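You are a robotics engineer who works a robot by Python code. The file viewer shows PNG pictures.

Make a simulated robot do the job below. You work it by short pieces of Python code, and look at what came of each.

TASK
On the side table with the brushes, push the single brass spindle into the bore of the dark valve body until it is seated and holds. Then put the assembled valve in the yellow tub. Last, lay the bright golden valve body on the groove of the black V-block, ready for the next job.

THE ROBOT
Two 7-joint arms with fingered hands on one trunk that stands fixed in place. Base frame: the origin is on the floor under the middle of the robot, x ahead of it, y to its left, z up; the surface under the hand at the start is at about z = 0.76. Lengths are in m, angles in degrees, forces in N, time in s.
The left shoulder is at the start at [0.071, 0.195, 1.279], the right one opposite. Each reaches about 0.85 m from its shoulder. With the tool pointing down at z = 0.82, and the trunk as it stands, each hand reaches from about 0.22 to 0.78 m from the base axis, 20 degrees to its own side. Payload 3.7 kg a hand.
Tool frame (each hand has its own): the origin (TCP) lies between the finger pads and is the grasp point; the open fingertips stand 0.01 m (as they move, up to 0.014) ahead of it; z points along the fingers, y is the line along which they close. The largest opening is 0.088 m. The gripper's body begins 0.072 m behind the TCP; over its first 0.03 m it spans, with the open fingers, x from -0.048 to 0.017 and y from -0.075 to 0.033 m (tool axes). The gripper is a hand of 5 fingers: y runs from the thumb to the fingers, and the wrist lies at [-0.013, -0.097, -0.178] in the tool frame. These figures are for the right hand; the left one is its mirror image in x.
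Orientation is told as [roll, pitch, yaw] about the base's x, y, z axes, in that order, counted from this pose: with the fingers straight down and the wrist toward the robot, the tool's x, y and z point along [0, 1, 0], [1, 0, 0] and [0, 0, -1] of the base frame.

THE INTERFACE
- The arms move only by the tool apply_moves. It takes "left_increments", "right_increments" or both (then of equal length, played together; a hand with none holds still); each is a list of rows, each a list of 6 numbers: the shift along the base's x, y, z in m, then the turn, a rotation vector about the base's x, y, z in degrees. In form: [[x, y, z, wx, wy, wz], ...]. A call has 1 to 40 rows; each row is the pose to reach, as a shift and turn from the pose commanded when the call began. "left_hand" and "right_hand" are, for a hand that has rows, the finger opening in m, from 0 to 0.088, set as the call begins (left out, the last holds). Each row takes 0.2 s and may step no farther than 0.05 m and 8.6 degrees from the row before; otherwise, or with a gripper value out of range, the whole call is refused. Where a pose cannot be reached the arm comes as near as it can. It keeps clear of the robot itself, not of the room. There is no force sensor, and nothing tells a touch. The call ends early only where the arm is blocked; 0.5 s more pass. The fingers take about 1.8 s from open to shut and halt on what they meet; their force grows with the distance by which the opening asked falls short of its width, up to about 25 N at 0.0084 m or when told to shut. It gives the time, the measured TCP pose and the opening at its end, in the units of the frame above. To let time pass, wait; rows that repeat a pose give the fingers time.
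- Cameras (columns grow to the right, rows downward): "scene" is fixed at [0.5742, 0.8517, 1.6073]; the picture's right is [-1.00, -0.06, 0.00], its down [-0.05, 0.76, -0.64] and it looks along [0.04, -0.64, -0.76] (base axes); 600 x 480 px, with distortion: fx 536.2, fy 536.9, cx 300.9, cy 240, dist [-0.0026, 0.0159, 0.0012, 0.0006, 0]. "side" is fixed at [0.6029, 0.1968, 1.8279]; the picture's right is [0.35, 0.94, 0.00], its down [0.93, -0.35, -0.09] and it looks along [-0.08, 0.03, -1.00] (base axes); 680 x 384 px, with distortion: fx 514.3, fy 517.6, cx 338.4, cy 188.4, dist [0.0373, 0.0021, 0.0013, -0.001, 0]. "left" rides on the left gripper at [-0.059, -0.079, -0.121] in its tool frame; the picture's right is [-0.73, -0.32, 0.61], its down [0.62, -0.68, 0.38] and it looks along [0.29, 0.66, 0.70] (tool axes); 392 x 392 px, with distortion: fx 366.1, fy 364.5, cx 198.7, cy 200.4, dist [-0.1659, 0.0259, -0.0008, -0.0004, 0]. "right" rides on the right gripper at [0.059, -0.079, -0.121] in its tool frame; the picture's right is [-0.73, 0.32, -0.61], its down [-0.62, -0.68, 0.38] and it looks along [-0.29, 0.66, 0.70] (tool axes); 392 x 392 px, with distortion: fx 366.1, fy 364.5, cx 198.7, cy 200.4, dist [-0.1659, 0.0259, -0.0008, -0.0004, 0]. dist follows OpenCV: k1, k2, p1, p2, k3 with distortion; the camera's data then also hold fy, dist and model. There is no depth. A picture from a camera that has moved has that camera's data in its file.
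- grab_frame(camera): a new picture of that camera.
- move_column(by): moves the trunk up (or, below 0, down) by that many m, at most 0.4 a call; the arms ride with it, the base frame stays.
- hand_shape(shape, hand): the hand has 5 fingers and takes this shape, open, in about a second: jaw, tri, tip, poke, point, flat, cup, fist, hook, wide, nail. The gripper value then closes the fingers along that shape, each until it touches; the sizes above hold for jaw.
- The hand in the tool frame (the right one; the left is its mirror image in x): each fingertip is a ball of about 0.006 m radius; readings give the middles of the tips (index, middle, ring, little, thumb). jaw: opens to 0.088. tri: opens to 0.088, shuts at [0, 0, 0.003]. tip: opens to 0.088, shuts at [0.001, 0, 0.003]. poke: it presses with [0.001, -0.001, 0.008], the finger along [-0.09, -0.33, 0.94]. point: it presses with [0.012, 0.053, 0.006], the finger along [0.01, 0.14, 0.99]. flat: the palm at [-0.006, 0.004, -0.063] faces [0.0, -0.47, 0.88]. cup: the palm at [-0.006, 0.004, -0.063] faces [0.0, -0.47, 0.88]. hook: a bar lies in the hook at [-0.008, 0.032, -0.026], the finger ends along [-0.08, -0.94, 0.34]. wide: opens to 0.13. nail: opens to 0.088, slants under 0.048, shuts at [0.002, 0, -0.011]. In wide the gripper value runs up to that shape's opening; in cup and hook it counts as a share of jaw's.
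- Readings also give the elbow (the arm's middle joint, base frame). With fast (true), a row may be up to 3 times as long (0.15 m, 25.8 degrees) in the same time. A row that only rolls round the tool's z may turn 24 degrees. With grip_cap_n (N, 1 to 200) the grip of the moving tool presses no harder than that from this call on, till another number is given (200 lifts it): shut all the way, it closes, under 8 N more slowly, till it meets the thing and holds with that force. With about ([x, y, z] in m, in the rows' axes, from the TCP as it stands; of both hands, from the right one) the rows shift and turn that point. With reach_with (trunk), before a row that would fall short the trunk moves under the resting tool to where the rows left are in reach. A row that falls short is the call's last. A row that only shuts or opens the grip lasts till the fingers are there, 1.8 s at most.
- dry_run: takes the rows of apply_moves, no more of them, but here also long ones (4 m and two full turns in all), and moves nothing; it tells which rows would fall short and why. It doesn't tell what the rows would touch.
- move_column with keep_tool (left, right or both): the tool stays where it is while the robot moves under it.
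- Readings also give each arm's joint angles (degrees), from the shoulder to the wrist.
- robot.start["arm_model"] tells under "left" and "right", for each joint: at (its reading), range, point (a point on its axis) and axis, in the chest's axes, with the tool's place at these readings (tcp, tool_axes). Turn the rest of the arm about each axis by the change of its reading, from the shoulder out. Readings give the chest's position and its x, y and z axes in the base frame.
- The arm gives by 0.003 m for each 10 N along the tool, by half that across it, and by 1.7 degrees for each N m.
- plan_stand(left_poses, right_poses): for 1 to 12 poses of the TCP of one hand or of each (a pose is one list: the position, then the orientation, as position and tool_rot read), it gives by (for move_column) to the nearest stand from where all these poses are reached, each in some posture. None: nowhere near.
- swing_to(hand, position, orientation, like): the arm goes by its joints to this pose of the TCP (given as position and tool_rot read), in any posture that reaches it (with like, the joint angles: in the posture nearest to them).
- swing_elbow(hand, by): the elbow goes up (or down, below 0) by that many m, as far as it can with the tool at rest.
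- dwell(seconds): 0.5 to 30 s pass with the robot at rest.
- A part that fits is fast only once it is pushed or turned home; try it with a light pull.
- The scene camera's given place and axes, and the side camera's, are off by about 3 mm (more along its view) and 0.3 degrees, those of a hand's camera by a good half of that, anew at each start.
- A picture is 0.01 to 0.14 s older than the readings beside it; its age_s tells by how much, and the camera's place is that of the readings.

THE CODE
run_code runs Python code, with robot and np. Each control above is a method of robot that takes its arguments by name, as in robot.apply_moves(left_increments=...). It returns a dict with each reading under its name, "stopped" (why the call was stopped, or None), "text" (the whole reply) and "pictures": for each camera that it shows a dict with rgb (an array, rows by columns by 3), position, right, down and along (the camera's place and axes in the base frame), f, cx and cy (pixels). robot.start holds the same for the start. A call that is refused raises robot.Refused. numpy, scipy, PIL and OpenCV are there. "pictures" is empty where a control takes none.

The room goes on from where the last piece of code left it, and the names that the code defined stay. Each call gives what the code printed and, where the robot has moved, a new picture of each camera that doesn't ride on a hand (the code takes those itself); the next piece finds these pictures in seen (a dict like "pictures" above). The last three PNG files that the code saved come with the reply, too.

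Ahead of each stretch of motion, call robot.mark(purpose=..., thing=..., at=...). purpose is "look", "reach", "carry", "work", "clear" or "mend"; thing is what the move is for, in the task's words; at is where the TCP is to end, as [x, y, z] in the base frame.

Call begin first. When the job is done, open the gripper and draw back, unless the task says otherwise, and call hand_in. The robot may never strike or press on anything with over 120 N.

Request:
begin()

```text
The code runs in /workdir/runs/start0.
time_s: 0.0
left_position: [0.3104, 0.3759, 0.9892]
left_tool_rot: [0.0, 0.0, 0.0]
left_grip_width: 0.0875
left_shape: jaw
left_fingertips: [[-0.0051, 0.0492, 0.0024], [0.0093, 0.0497, 0.0027], [0.0227, 0.05, 0.0001], [0.0364, 0.0482, -0.016], [0.0001, -0.0501, 0.0017]]
left_joint angles: [-28.8, 28.8, 41.9, 142.3, 49.1, -83.1, 1.3]
left_elbow: [-0.0603, 0.3744, 1.0291]
right_position: [0.598, -0.0156, 1.0769]
right_tool_rot: [0.0, 0.1, 0.0]
right_grip_width: 0.0876
right_shape: jaw
right_fingertips: [[0.0044, 0.0484, 0.0021], [-0.0095, 0.0499, 0.0025], [-0.0229, 0.05, -0.0002], [-0.0356, 0.0476, -0.0165], [0.0002, -0.0504, 0.0015]]
right_joint angles: [91.6, 25.9, -91.1, 99.1, -128.5, 78.6, -102.4]
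right_elbow: [0.3817, -0.3133, 1.2627]
trunk travel left (down, up): [-0.297, 0.119]
chest position: [0.0515, 0.001, 1.2806]
chest axes: [[0.9975, -0.0002, -0.0706], [0.0002, 1.0, 0.0], [0.0706, 0.0, 0.9975]]
at 0 s; pictures: scene, side
```

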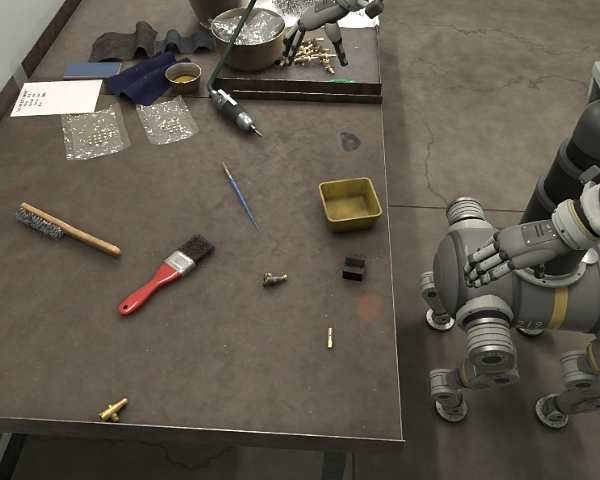

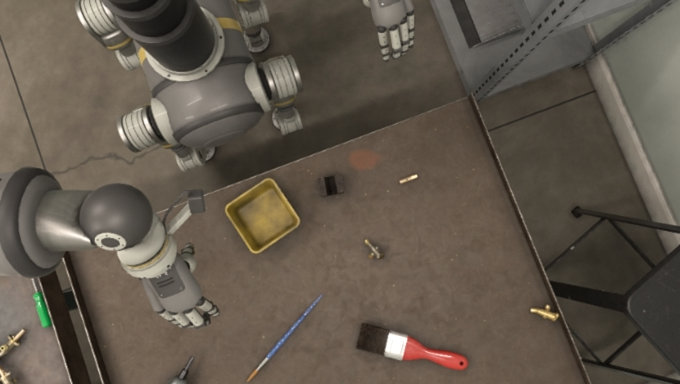

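```python
import cv2, os
from PIL import Image
print(os.getcwd())
S=robot.start
print(S.keys())
for k,v in S['pictures'].items():
    print(k,{a:(b if a!='rgb' else b.shape) for a,b in v.items()})
print(S['arm_model'])
def crop(p,c,r,s=10,name='c.png'):
    im=p['rgb']; x0=max(0,int(c[0]-r));y0=max(0,int(c[1]-r))
    sub=im[y0:y0+2*r,x0:x0+2*r]
    out=cv2.resize(sub,None,fx=s,fy=s,interpolation=cv2.INTER_CUBIC)
    if name: Image.fromarray(out).save(name)
    return out
sc=S['pictures']['scene']; sd=S['pictures']['side']
a=[crop(sc,c,25,10,None) for c in [(274,279),(330,338),(354,268),(114,409)]]
b=[crop(sd,c,25,10,None) for c in [(373,249),(408,179),(331,185),(544,313)]]
Image.fromarray(np.vstack([np.hstack(a),np.hstack(b)])).save('o.png')
Image.fromarray(cv2.resize(sc['rgb'],None,fx=2.5,fy=2.5,interpolation=cv2.INTER_CUBIC)).save('sc.png')
Image.fromarray(cv2.resize(sd['rgb'],None,fx=2.5,fy=2.5,interpolation=cv2.INTER_CUBIC)).save('sd.png')
```

```text
/workdir/runs/start0
dict_keys(['stopped', 'text', 'time_s', 'left_position', 'left_tool_rot', 'left_grip_width', 'left_shape', 'left_fingertips', 'left_joint angles', 'left_elbow', 'right_position', 'right_tool_rot', 'right_grip_width', 'right_shape', 'right_fingertips', 'right_joint angles', 'right_elbow', 'trunk travel left (down, up)', 'chest position', 'chest axes', 'pictures', 'arm_model'])
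scene {'position': array([0.5742, 0.8517, 1.6073]), 'right': array([-0.9982, -0.0599,  0.    ]), 'down': array([-0.0458,  0.7631, -0.6447]), 'along': array([ 0.0386, -0.6435, -0.7644]), 'f': 536.2, 'cx': 300.9, 'cy': 240.0, 'fy': 536.9, 'dist': array([-0.0026,  0.0159,  0.0012,  0.0006,  0.    ]), 'model': 'radial', 'age_s': 0.112, 'rgb': (480, 600, 3)}
right {'position': array([0.5192, 0.0435, 1.1962]), 'right': array([ 0.3238, -0.7252,  0.6078]), 'down': array([-0.6805, -0.6247, -0.383 ]), 'along': array([ 0.6573, -0.2897, -0.6957]), 'f': 366.1, 'cx': 198.7, 'cy': 200.4, 'fy': 364.5, 'dist': array([-0.1659,  0.0259, -0.0008, -0.0004,  0.    ]), 'model': 'radial', 'age_s': 0.128, 'rgb': (392, 392, 3)}
left {'position': array([0.231 , 0.318 , 1.1112]), 'right': array([-0.3229, -0.7265, -0.6066]), 'down': array([-0.6812,  0.6234, -0.3839]), 'along': array([ 0.657 ,  0.2892, -0.6962]), 'f': 366.1, 'cx': 198.7, 'cy': 200.4, 'fy': 364.5, 'dist': array([-0.1659,  0.0259, -0.0008, -0.0004,  0.    ]), 'model': 'radial', 'age_s': 0.107, 'rgb': (392, 392, 3)}
side {'position': array([0.6029, 0.1968, 1.8279]), 'right': array([0.3524, 0.9358, 0.    ]), 'down': array([ 0.9322, -0.3511, -0.0882]), 'along': array([-0.0825,  0.0311, -0.9961]), 'f': 514.3, 'cx': 338.4, 'cy': 188.4, 'fy': 517.6, 'dist': array([ 0.0373,  0.0021,  0.0013, -0.001 ,  0.    ]), 'model': 'radial', 'age_s': 0.136, 'rgb': (384, 680, 3)}
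{'left': {'at': [-28.81, 28.77, 41.91, 142.31, 49.11, -83.07, 1.31], 'range': [[-66.0, 170.0], [-23.0, 147.0], [-147.0, 147.0], [2.0, 144.0], [-164.0, 164.0], [-115.0, 115.0], [-172.0, 172.0]], 'point': [[0.02, 0.125, 0.0], [0.02, 0.195, 0.0], [-0.0222, 0.2431, -0.0767], [-0.0964, 0.3727, -0.2579], [-0.0036, 0.3932, -0.2187], [0.1693, 0.3884, -0.1016], [0.2054, 0.3884, -0.1431]], 'axis': [[0.0, -1.0, 0.0], [0.8762, 0.0, -0.4819], [0.4224, -0.4813, 0.7681], [0.4126, -0.6524, -0.6357], [-0.8277, 0.0229, -0.5607], [-0.0175, -0.9997, -0.015], [-0.6567, 0.0001, 0.7542]], 'slides': [False, False, False, False, False, False, False], 'tcp': [0.2785, 0.3758, -0.2721], 'tool_axes': [[0.0003, 1.0, 0.0001], [0.9975, -0.0003, 0.0706], [0.0706, 0.0, -0.9975]]}, 'right': {'at': [91.64, 25.85, -91.13, 99.05, -128.51, 78.56, -102.41], 'range': [[-66.0, 170.0], [-23.0, 147.0], [-147.0, 147.0], [2.0, 144.0], [-164.0, 164.0], [-115.0, 115.0], [-172.0, 172.0]], 'point': [[0.02, -0.125, 0.0], [0.02, -0.195, 0.0], [0.1098, -0.2385, 0.0026], [0.3325, -0.3131, 0.0083], [0.3896, -0.2277, 0.008], [0.4501, -0.0278, 0.0056], [0.4862, -0.0278, -0.0359]], 'axis': [[0.0, -1.0, 0.0], [0.0285, 0.0, -0.9996], [0.8996, -0.436, 0.0257], [-0.02, 0.0177, 0.9996], [0.2894, 0.9572, -0.0112], [-0.7365, 0.2152, -0.6413], [0.6567, -0.0001, -0.7542]], 'slides': [False, False, False, False, False, False, False], 'tcp': [0.5593, -0.0152, -0.1649], 'tool_axes': [[0.0002, 1.0, 0.0001], [0.9975, -0.0002, 0.0706], [0.0706, 0.0001, -0.9975]]}}
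at 0 s; pictures: o.png, sc.png, sd.png
```

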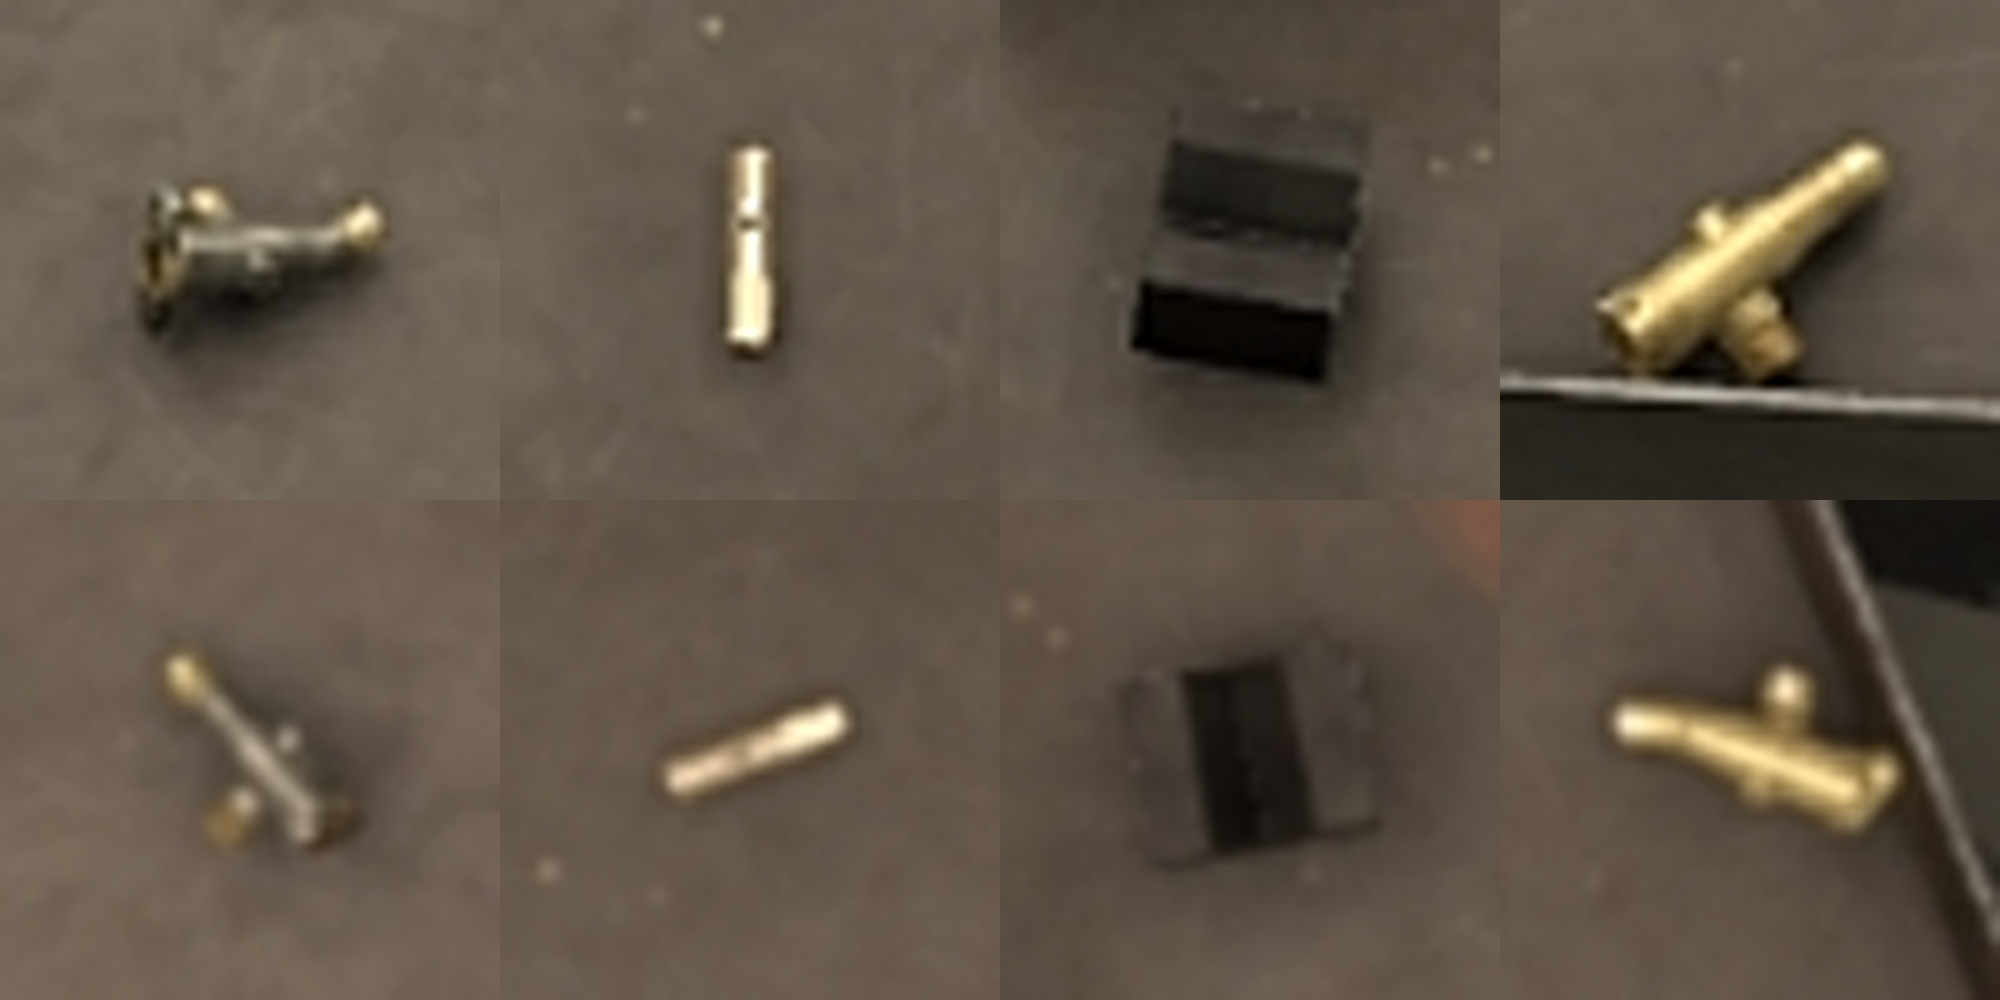

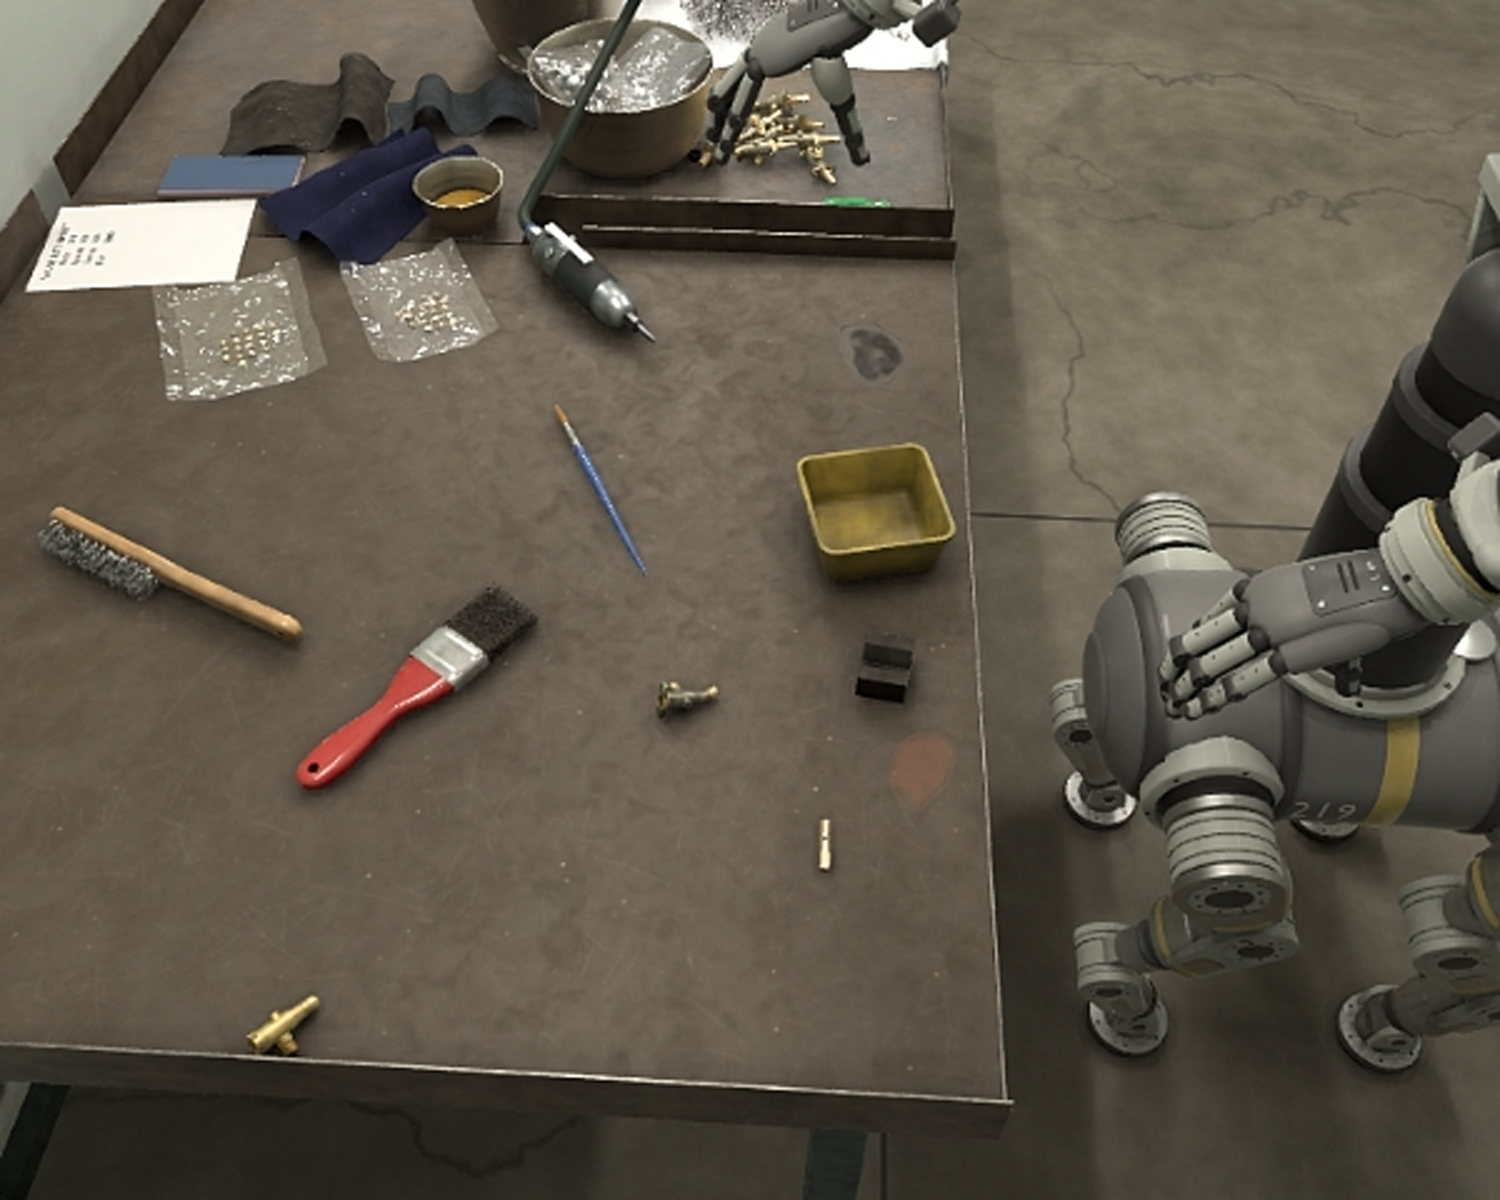

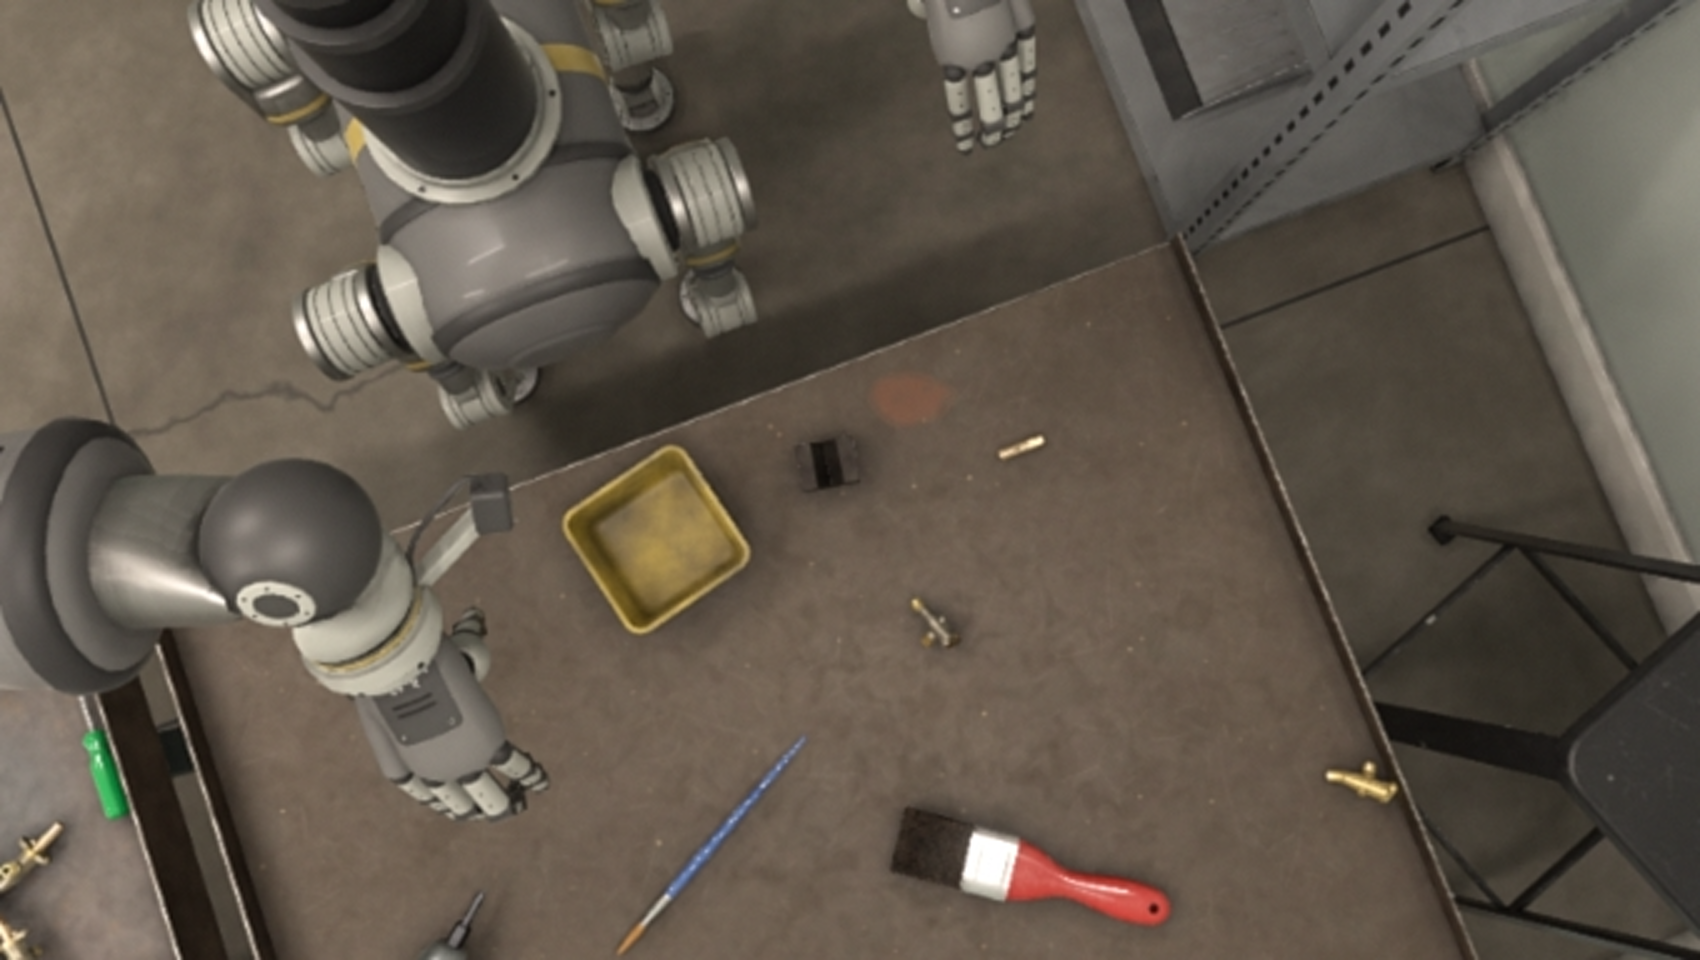

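```python
from scipy.spatial.transform import Rotation as Rot
np.set_printoptions(precision=4,suppress=True)
def Kof(p): return np.array([[p['f'],0,p['cx']],[0,p.get('fy',p['f']),p['cy']],[0,0,1.]])
def ray(p,uv):
    n=cv2.undistortPointsIter(np.array([[uv]],float),Kof(p),np.array(p['dist'],float),None,None,(3,50,1e-9))[0,0]
    d=n[0]*np.array(p['right'])+n[1]*np.array(p['down'])+np.array(p['along'])
    return np.array(p['position']),d/np.linalg.norm(d)
def onz(p,uv,z):
    o,d=ray(p,uv); return o+d*(z-o[2])/d[2]
def proj(p,X):
    X=np.atleast_2d(X)-np.array(p['position'])
    C=np.stack([X@p['right'],X@p['down'],X@p['along']],1)
    return cv2.projectPoints(C,np.zeros(3),np.zeros(3),Kof(p),np.array(p['dist'],float))[0][:,0]
def tri(*obs):
    A=np.zeros((3,3));b=np.zeros(3);rs=[]
    for p,uv in obs:
        o,d=ray(p,uv);M=np.eye(3)-np.outer(d,d);A+=M;b+=M@o;rs.append((o,M))
    X=np.linalg.solve(A,b)
    return X,[round(float(np.linalg.norm(M@(X-o))),4) for o,M in rs]
def cp(c,px,py,r=25,s=10): return (c[0]-r+(px+.5)/s-.5,c[1]-r+(py+.5)/s-.5)
pts={
'sp_a':(cp((330,338),250,150),cp((408,179),170,283)),
'sp_b':(cp((330,338),250,345),cp((408,179),345,217)),
'dark_tip':(cp((274,279),365,222),cp((373,249),183,173)),
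'dark_mouth':(cp((274,279),160,260),cp((373,249),320,330)),
'dark_side':(cp((274,279),200,200),cp((373,249),228,325)),
'gold_tip':(cp((114,409),365,162),cp((544,313),130,222)),
'gold_mouth':(cp((114,409),125,335),cp((544,313),375,300)),
'gold_side':(cp((114,409),275,355),cp((544,313),285,185)),
'V1':(cp((354,268),143,283),cp((331,185),378,322)),
'V2':(cp((354,268),340,310),cp((331,185),340,140)),
'V3':(cp((354,268),178,100),cp((331,185),150,365)),
'V4':(cp((354,268),372,125),cp((331,185),115,180)),
'tub1':((797/2.5,463/2.5),(637/2.5,634/2.5)),
'tub2':((920/2.5,444/2.5),(562/2.5,522/2.5)),
'tub3':((957/2.5,535/2.5),(677/2.5,445/2.5)),
'tub4':((823/2.5,555/2.5),(751/2.5,555/2.5)),
'brushtip':((645/2.5,574/2.5),(805/2.5,738/2.5)),
'corner':((1010/2.5,1103/2.5),(1180/2.5,237/2.5)),
'speck':((563/2.5,864/2.5),(1130/2.5,649/2.5)),
'speck2':((776/2.5,1029/2.5),(1185/2.5,424/2.5)),
}
for k,(a,b) in pts.items(): print(k,*tri((sc,a),(sd,b)))
L=robot.grab_frame(camera='left');print(L.keys())
Image.fromarray(cv2.resize(np.hstack([S['pictures']['left']['rgb'],S['pictures']['right']['rgb']]),None,fx=2.3,fy=2.3,interpolation=cv2.INTER_CUBIC)).save('h.png')
```

```text
sp_a [0.5502 0.3521 0.776 ] [0.0028, 0.0028]
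sp_b [0.5498 0.3907 0.7755] [0.0023, 0.0023]
dark_tip [0.638  0.2445 0.7779] [0.003, 0.003]
dark_mouth [0.6762 0.259  0.7823] [0.0025, 0.0025]
dark_side [0.6697 0.2422 0.7792] [0.0032, 0.0032]
gold_tip [0.8793 0.5062 0.7755] [0.0013, 0.0013]
gold_mouth [0.9055 0.5414 0.788 ] [0.0004, 0.0004]
gold_side [0.8843 0.5382 0.775 ] [0.0021, 0.0021]
V1 [0.5291 0.2362 0.7913] [0.0022, 0.0022]
V2 [0.4921 0.2419 0.7934] [0.0022, 0.0022]
V3 [0.5218 0.1901 0.79  ] [0.0031, 0.0031]
V4 [0.4845 0.1964 0.7931] [0.003, 0.003]
tub1 [0.5829 0.0313 0.8152] [0.0026, 0.0026]
tub2 [0.48   0.0064 0.8197] [0.0017, 0.0017]
tub3 [0.4538 0.1109 0.8198] [0.0005, 0.0005]
tub4 [0.5576 0.1356 0.8163] [0.0032, 0.0032]
brushtip [0.7064 0.1228 0.7687] [0.001, 0.001]
corner [0.4355 0.5525 0.7932] [0.0009, 0.0009]
speck [0.7333 0.3956 0.7694] [0.0012, 0.0012]
speck2 [0.5787 0.5059 0.7705] [0.001, 0.001]
dict_keys(['stopped', 'text', 'taken', 'pictures'])
at 0 s; pictures: h.png
```

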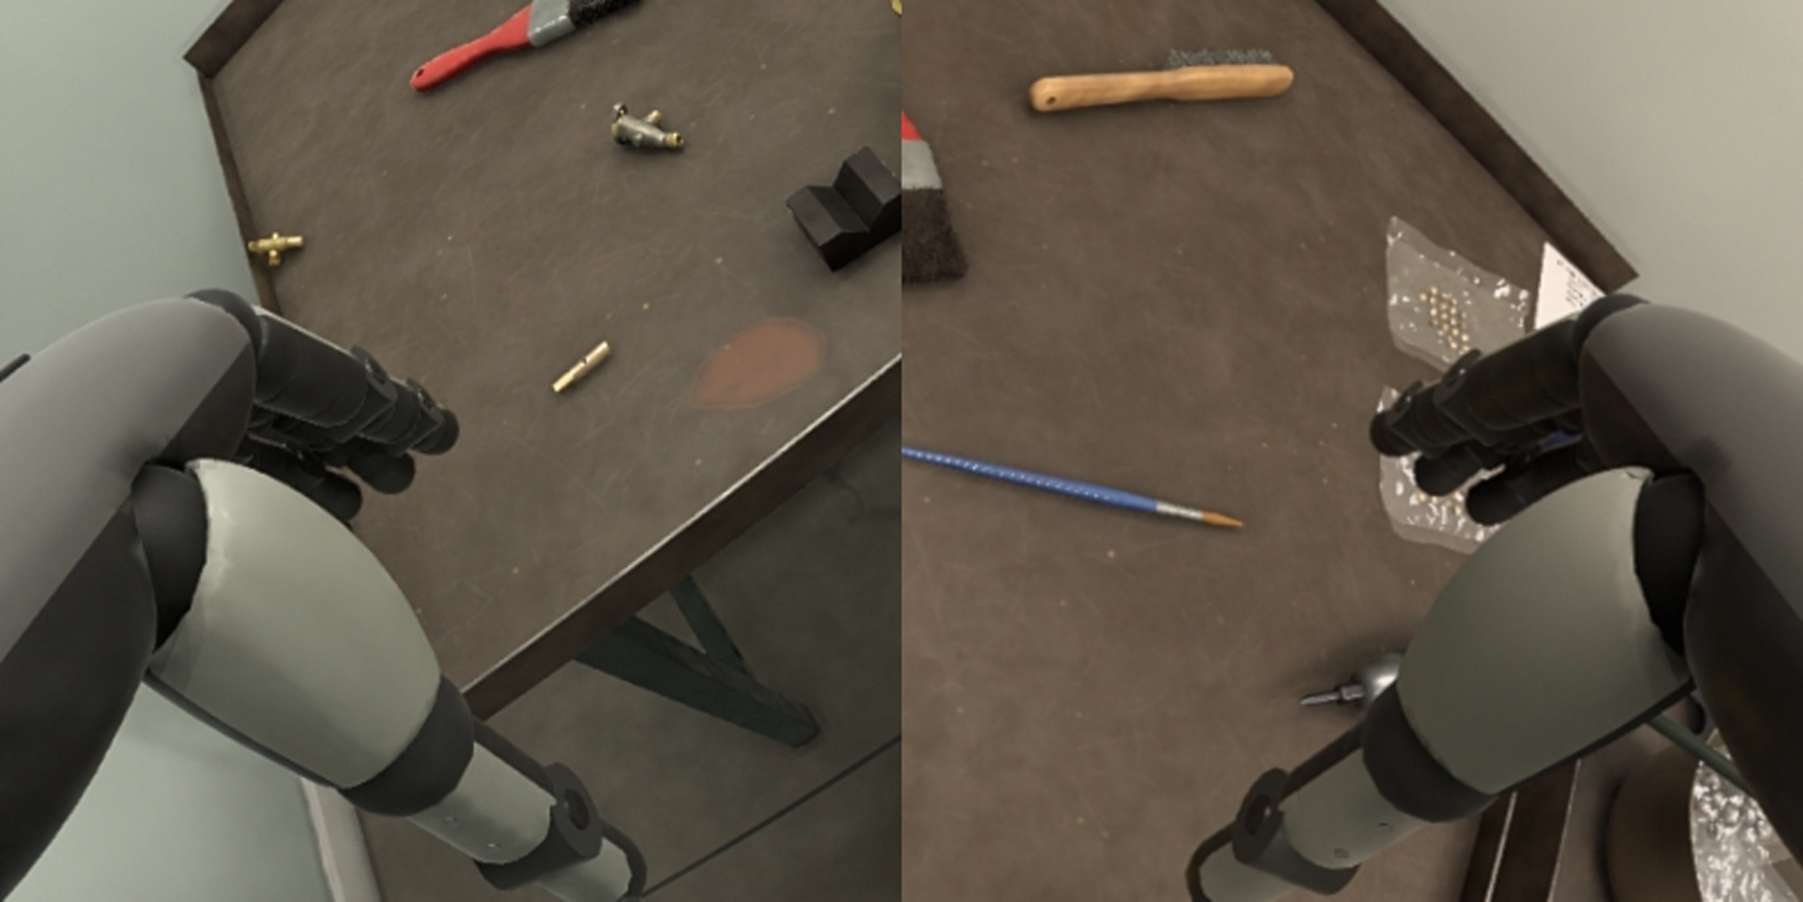

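```python
def grab(cam,n=6):
    ps=[robot.grab_frame(camera=cam)['pictures'][cam] for _ in range(n)]
    p=dict(ps[-1]); p['rgb']=np.mean([q['rgb'].astype(float) for q in ps],0).round().astype(np.uint8)
    p['sd']=float(np.std([q['rgb'].astype(float) for q in ps],0).mean())
    return p
l0=grab('left');sc0=grab('scene');sd0=grab('side')
print(l0['sd'],sc0['sd'],sd0['sd'])
def crop(p,c,r,s=10,name=None,gam=1.0):
    im=np.pad(p['rgb'],((200,200),(200,200),(0,0))); x0=int(c[0]-r)+200;y0=int(c[1]-r)+200
    sub=im[y0:y0+2*r,x0:x0+2*r]
    out=cv2.resize(sub,None,fx=s,fy=s,interpolation=cv2.INTER_CUBIC)
    if gam!=1: out=(255*(out/255.)**gam).astype(np.uint8)
    if name: Image.fromarray(out).save(name)
    return out
a=[crop(l0,c,25,14,None,.8) for c in [(281,56),(252,159),(120,107)]]
Image.fromarray(np.hstack(a)).save('o.png')
a=[crop(sc0,(274,279),18,20,None,.8),crop(sd0,(373,249),18,20,None,.8)]
b=[crop(sc0,(330,338),18,20,None,1.5),crop(sd0,(408,179),18,20,None,1.5)]
Image.fromarray(np.vstack([np.hstack(a),np.hstack(b)])).save('o2.png')
```

```text
6.85209562099736 0.6800715788186935 0.676831247796332
at 0 s; pictures: o2.png
```

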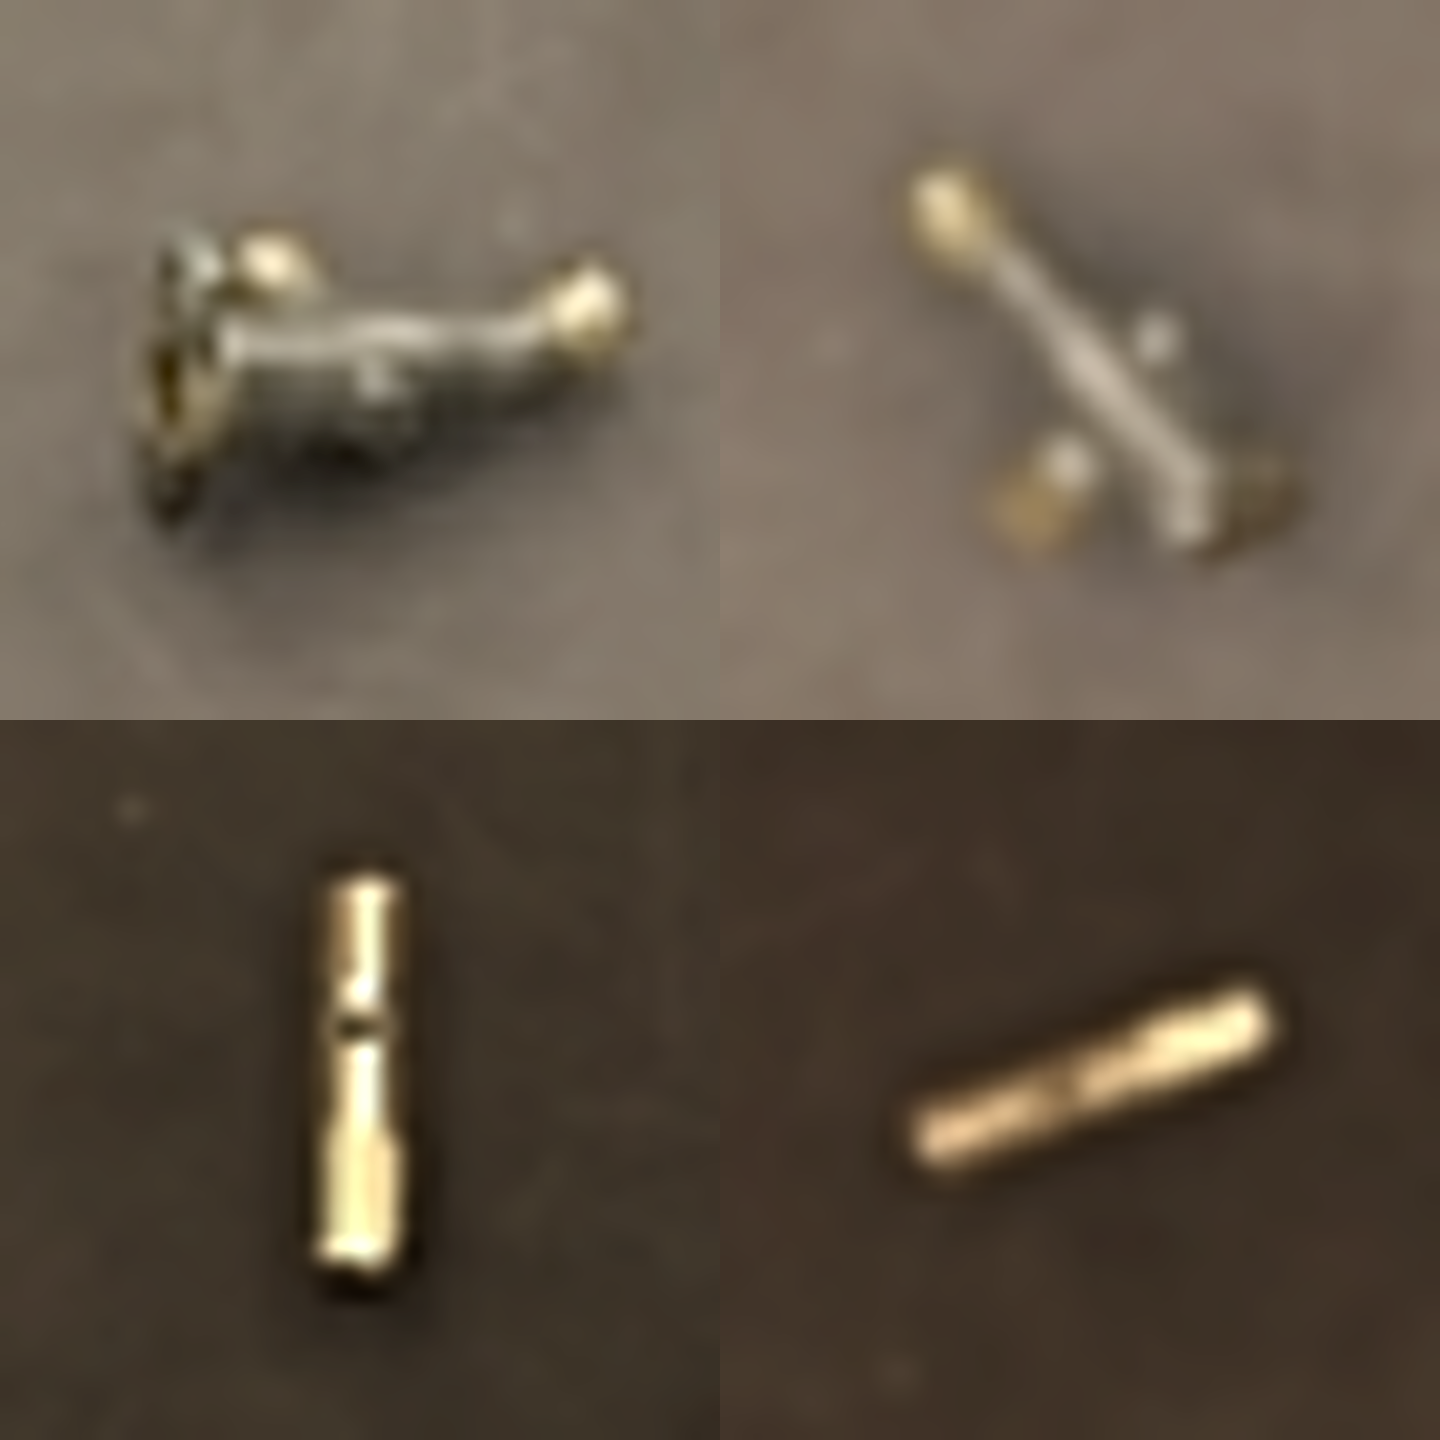

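View /workdir/runs/start0/o.png

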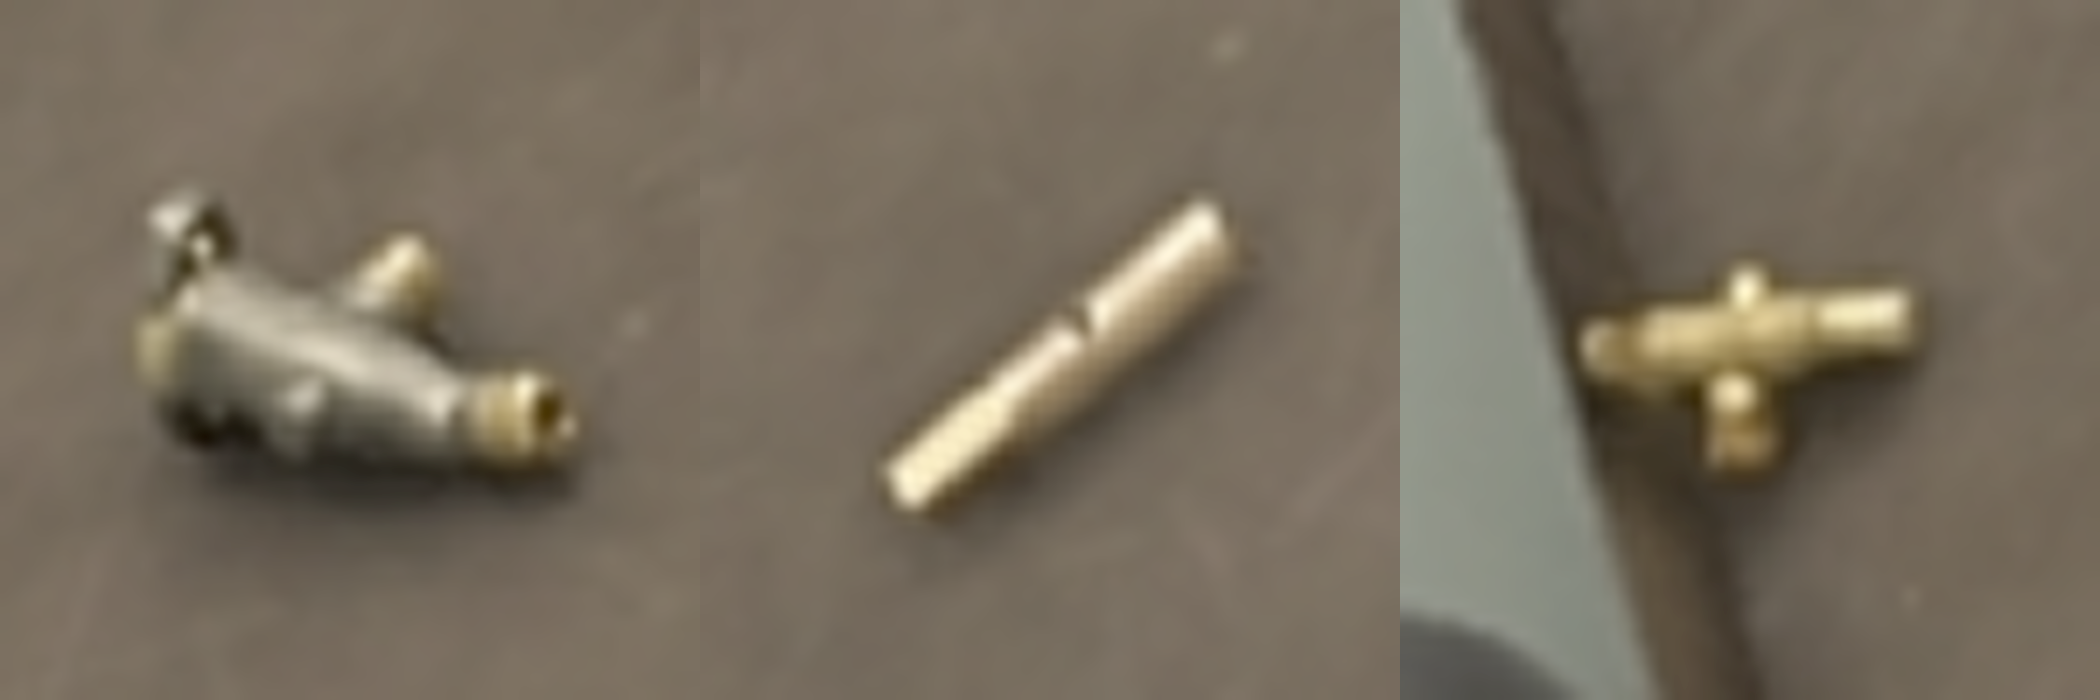

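```python
def ps(**k):
    try:
        r=robot.plan_stand(**k); return r['text']
    except Exception as e: return 'ERR '+str(e)
for yaw in [-69,-50,-30,0,21,60,90,111]:
    print('R body',yaw,ps(right_poses=[[0.652,0.25,0.778,0,0,yaw]]))
for yaw in [-69,0,60,90,111]:
    print('L body',yaw,ps(left_poses=[[0.652,0.25,0.778,0,0,yaw]]))
for yaw in [0,180,90]:
    print('L sp',yaw,ps(left_poses=[[0.55,0.38,0.775,0,0,yaw]]))
    print('R sp',yaw,ps(right_poses=[[0.55,0.38,0.775,0,0,yaw]]))
for yaw in [-60,-35,0,30,55,145]:
  for pitch in [0,-20]:
    print('L gold',yaw,pitch,ps(left_poses=[[0.89,0.52,0.778,0,pitch,yaw]]))
```

```text
R body -69 by: None
R body -50 by: None
R body -30 by: None
R body 0 by: -0.2
R body 21 by: -0.2
R body 60 by: -0.2
R body 90 by: -0.2
R body 111 by: -0.2
L body -69 by: -0.2
L body 0 by: -0.1
L body 60 by: -0.1
L body 90 by: -0.2
L body 111 by: -0.2
L sp 0 by: -0.1
R sp 0 by: None
L sp 180 by: -0.2
R sp 180 by: None
L sp 90 by: -0.1
R sp 90 by: None
L gold -60 0 by: None
L gold -60 -20 by: None
L gold -35 0 by: None
L gold -35 -20 by: None
L gold 0 0 by: None
L gold 0 -20 by: None
L gold 30 0 by: None
L gold 30 -20 by: -0.2
L gold 55 0 by: None
L gold 55 -20 by: None
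L gold 145 0 by: None
L gold 145 -20 by: None
at 0 s; pictures: scene, side
```

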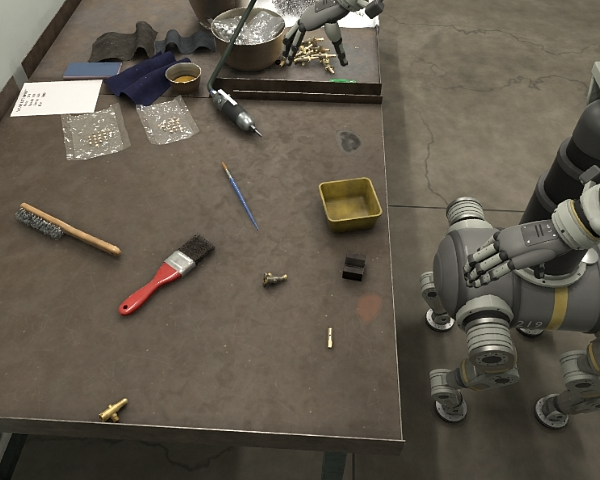

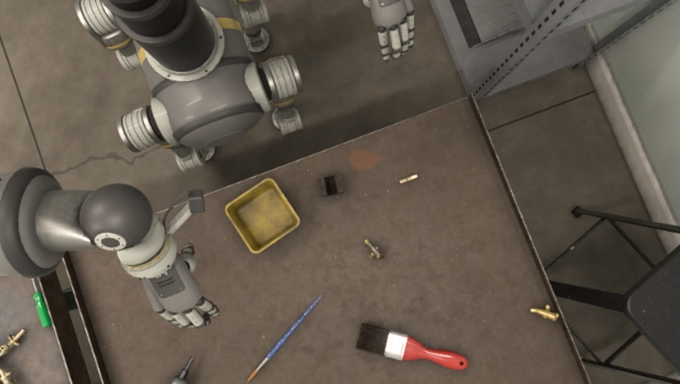

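```python
R0=np.array([[0,1,0],[1,0,0],[0,0,-1.]]).T
def Rm(rpy): return Rot.from_euler('xyz',rpy,degrees=True).as_matrix()@R0
def rpy(R): return Rot.from_matrix(R@R0.T).as_euler('xyz',degrees=True)
def rv(v): return Rot.from_rotvec(np.radians(v)).as_matrix()
import time
t=time.time()
print('gold: rows roll, cols pitch')
for yaw in [-37,-20,0,143,120]:
  print('yaw',yaw)
  for roll in ([15,30,45,60] if yaw<50 else [-15,-30,-45,-60]):
    print(roll,[ps(left_poses=[[0.888,0.518,0.778,roll,pitch,yaw]])[4:] for pitch in [-30,-15,0,15,30]])
print('dark, right')
for yaw in [-69,-55,-40]:
  print('yaw',yaw)
  for roll in [0,15,30,45]:
    print(roll,[ps(right_poses=[[0.652,0.25,0.778,roll,pitch,yaw]])[4:] for pitch in [0,15,30,45]])
print(time.time()-t)
```

```text
gold: rows roll, cols pitch
yaw -37
15 ['None', 'None', 'None', 'None', 'None']
30 ['None', 'None', 'None', 'None', 'None']
45 ['None', '-0.2', '-0.2', 'None', 'None']
60 ['-0.2', '-0.2', '-0.2', '-0.2', '-0.2']
yaw -20
15 ['None', 'None', 'None', 'None', 'None']
30 ['-0.2', '-0.2', 'None', 'None', 'None']
45 ['-0.2', '-0.2', '-0.2', 'None', 'None']
60 ['-0.2', '-0.2', '-0.2', '-0.2', 'None']
yaw 0
15 ['-0.2', 'None', 'None', 'None', 'None']
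30 ['-0.2', '-0.2', 'None', 'None', 'None']
45 ['-0.2', '-0.2', 'None', 'None', 'None']
60 ['-0.2', '-0.2', 'None', 'None', 'None']
yaw 143
-15 ['None', 'None', 'None', 'None', 'None']
-30 ['None', 'None', 'None', 'None', 'None']
-45 ['None', 'None', 'None', 'None', 'None']
-60 ['None', 'None', 'None', 'None', 'None']
yaw 120
-15 ['None', 'None', 'None', 'None', 'None']
-30 ['None', 'None', 'None', 'None', 'None']
-45 ['None', 'None', 'None', 'None', 'None']
-60 ['None', 'None', 'None', 'None', '-0.2']
dark, right
yaw -69
0 ['None', 'None', '-0.2', '-0.2']
15 ['None', 'None', '-0.2', '-0.2']
30 ['None', '-0.2', '-0.2', '-0.2']
45 ['None', '-0.2', '-0.2', '-0.2']
yaw -55
0 ['None', 'None', '-0.2', '-0.2']
15 ['None', '-0.2', '-0.2', '-0.2']
30 ['-0.2', '-0.2', '-0.2', '-0.2']
45 ['-0.2', '-0.2', '-0.2', '-0.2']
yaw -40
0 ['None', 'None', '-0.2', 'None']
15 ['-0.2', '-0.2', '-0.2', '-0.2']
30 ['-0.2', '-0.2', '-0.2', '-0.2']
45 ['-0.2', '-0.2', '-0.2', '-0.2']
18.772722244262695
at 0 s; pictures: scene, side
```

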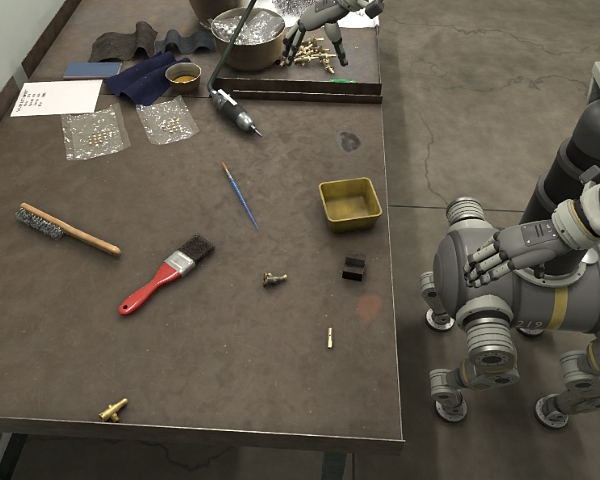

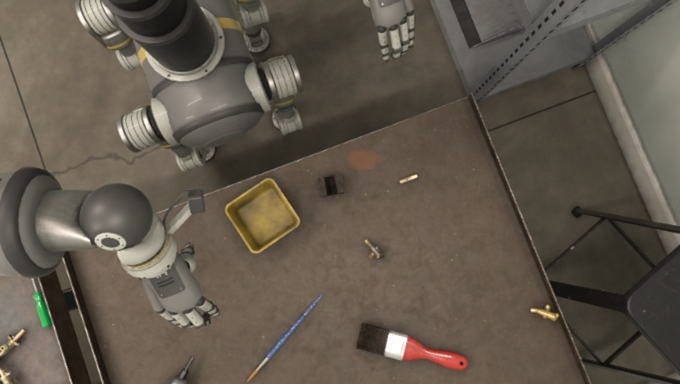

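```python
st=dict(S)
def pose(h,s=None):
    s=s or st
    return np.array(s[h+'_position']),Rm(s[h+'_tool_rot'])
def inc(h,p,R):
    p0,Rr=pose(h)
    return list(np.array(p)-p0)+list(np.degrees(Rot.from_matrix(R@Rr.T).as_rotvec()))
for h,p,o in [('right',[0.652,0.25,0.778],[0,0,-69]),('right',[0.652,0.25,0.778],[30,0,-69]),('left',[0.888,0.518,0.778],[30,0,-37]),('left',[0.888,0.518,0.778],[45,0,-37]),('left',[0.888,0.518,0.778],[0,0,-37])]:
    r=robot.dry_run(**{h+'_increments':[inc(h,p,Rm(o))]}); print(h,o,r['text'])
# max reach scan
for z in [0.65,0.78,0.9]:
  for x in np.arange(0.78,1.05,0.02):
    print(round(x,2),ps(left_poses=[[x,0.195,z,0,0,0]])[4:],end=' | ')
  print()
```

```text
right [0, 0, -69] right hand would fall short: row 1 (row 1: joint 2 at its end (1 is at the shoulder); short by 0.178 m and 30.0 degrees; no clear posture reaches the last pose from here; with reach_with the robot looks for a place from which the rows are in reach)
right fingertips at the last pose, as now bent (base frame): [[0.674, 0.206, 0.776], [0.661, 0.201, 0.775], [0.648, 0.196, 0.778], [0.635, 0.193, 0.794], [0.633, 0.297, 0.777]]
right [30, 0, -69] right hand would fall short: row 1 (row 1: joint 2, 5 at its end (1 is at the shoulder); short by 0.131 m and 25.0 degrees; no clear posture reaches the last pose from here; with reach_with the robot looks for a place from which the rows are in reach)
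right fingertips at the last pose, as now bent (base frame): [[0.674, 0.207, 0.779], [0.663, 0.201, 0.771], [0.651, 0.197, 0.766], [0.632, 0.192, 0.774], [0.634, 0.297, 0.777]]
left [30, 0, -37] left hand would fall short: row 1 (row 1: the arm is stretched; short by 0.202 m and 16.0 degrees; the last pose is in reach with the trunk moved by -0.2 m; with reach_with the robot looks for a place from which the rows are in reach)
left fingertips at the last pose, as now bent (base frame): [[0.925, 0.486, 0.774], [0.933, 0.495, 0.78], [0.939, 0.504, 0.79], [0.94, 0.508, 0.81], [0.848, 0.548, 0.777]]
left [45, 0, -37] left hand would fall short: row 1 (row 1: the arm is stretched; short by 0.185 m and 17.0 degrees; the last pose is in reach with the trunk moved by -0.25 m; with reach_with the robot looks for a place from which the rows are in reach)
left fingertips at the last pose, as now bent (base frame): [[0.925, 0.487, 0.773], [0.932, 0.495, 0.783], [0.937, 0.501, 0.795], [0.934, 0.5, 0.815], [0.848, 0.549, 0.778]]
left [0, 0, -37] left hand would fall short: row 1 (row 1: the arm is stretched; short by 0.247 m and 14.0 degrees; no clear posture reaches the last pose from here; with reach_with the robot looks for a place from which the rows are in reach)
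left fingertips at the last pose, as now bent (base frame): [[0.923, 0.484, 0.776], [0.933, 0.495, 0.775], [0.941, 0.506, 0.778], [0.947, 0.518, 0.794], [0.847, 0.548, 0.777]]
0.78 -0.2 | 0.8 -0.2 | 0.82 -0.2 | 0.84 -0.2 | 0.86 -0.2 | 0.88 -0.2 | 0.9 None | 0.92 None | 0.94 None | 0.96 None | 0.98 None | 1.0 None | 1.02 None | 1.04 None | 
0.78 -0.2 | 0.8 -0.2 | 0.82 -0.2 | 0.84 -0.2 | 0.86 -0.2 | 0.88 -0.2 | 0.9 -0.2 | 0.92 -0.2 | 0.94 None | 0.96 None | 0.98 None | 1.0 None | 1.02 None | 1.04 None | 
0.78 -0.2 | 0.8 -0.2 | 0.82 -0.2 | 0.84 -0.2 | 0.86 -0.2 | 0.88 -0.2 | 0.9 -0.2 | 0.92 -0.2 | 0.94 None | 0.96 None | 0.98 None | 1.0 None | 1.02 None | 1.04 None |
at 0 s; pictures: scene, side
```

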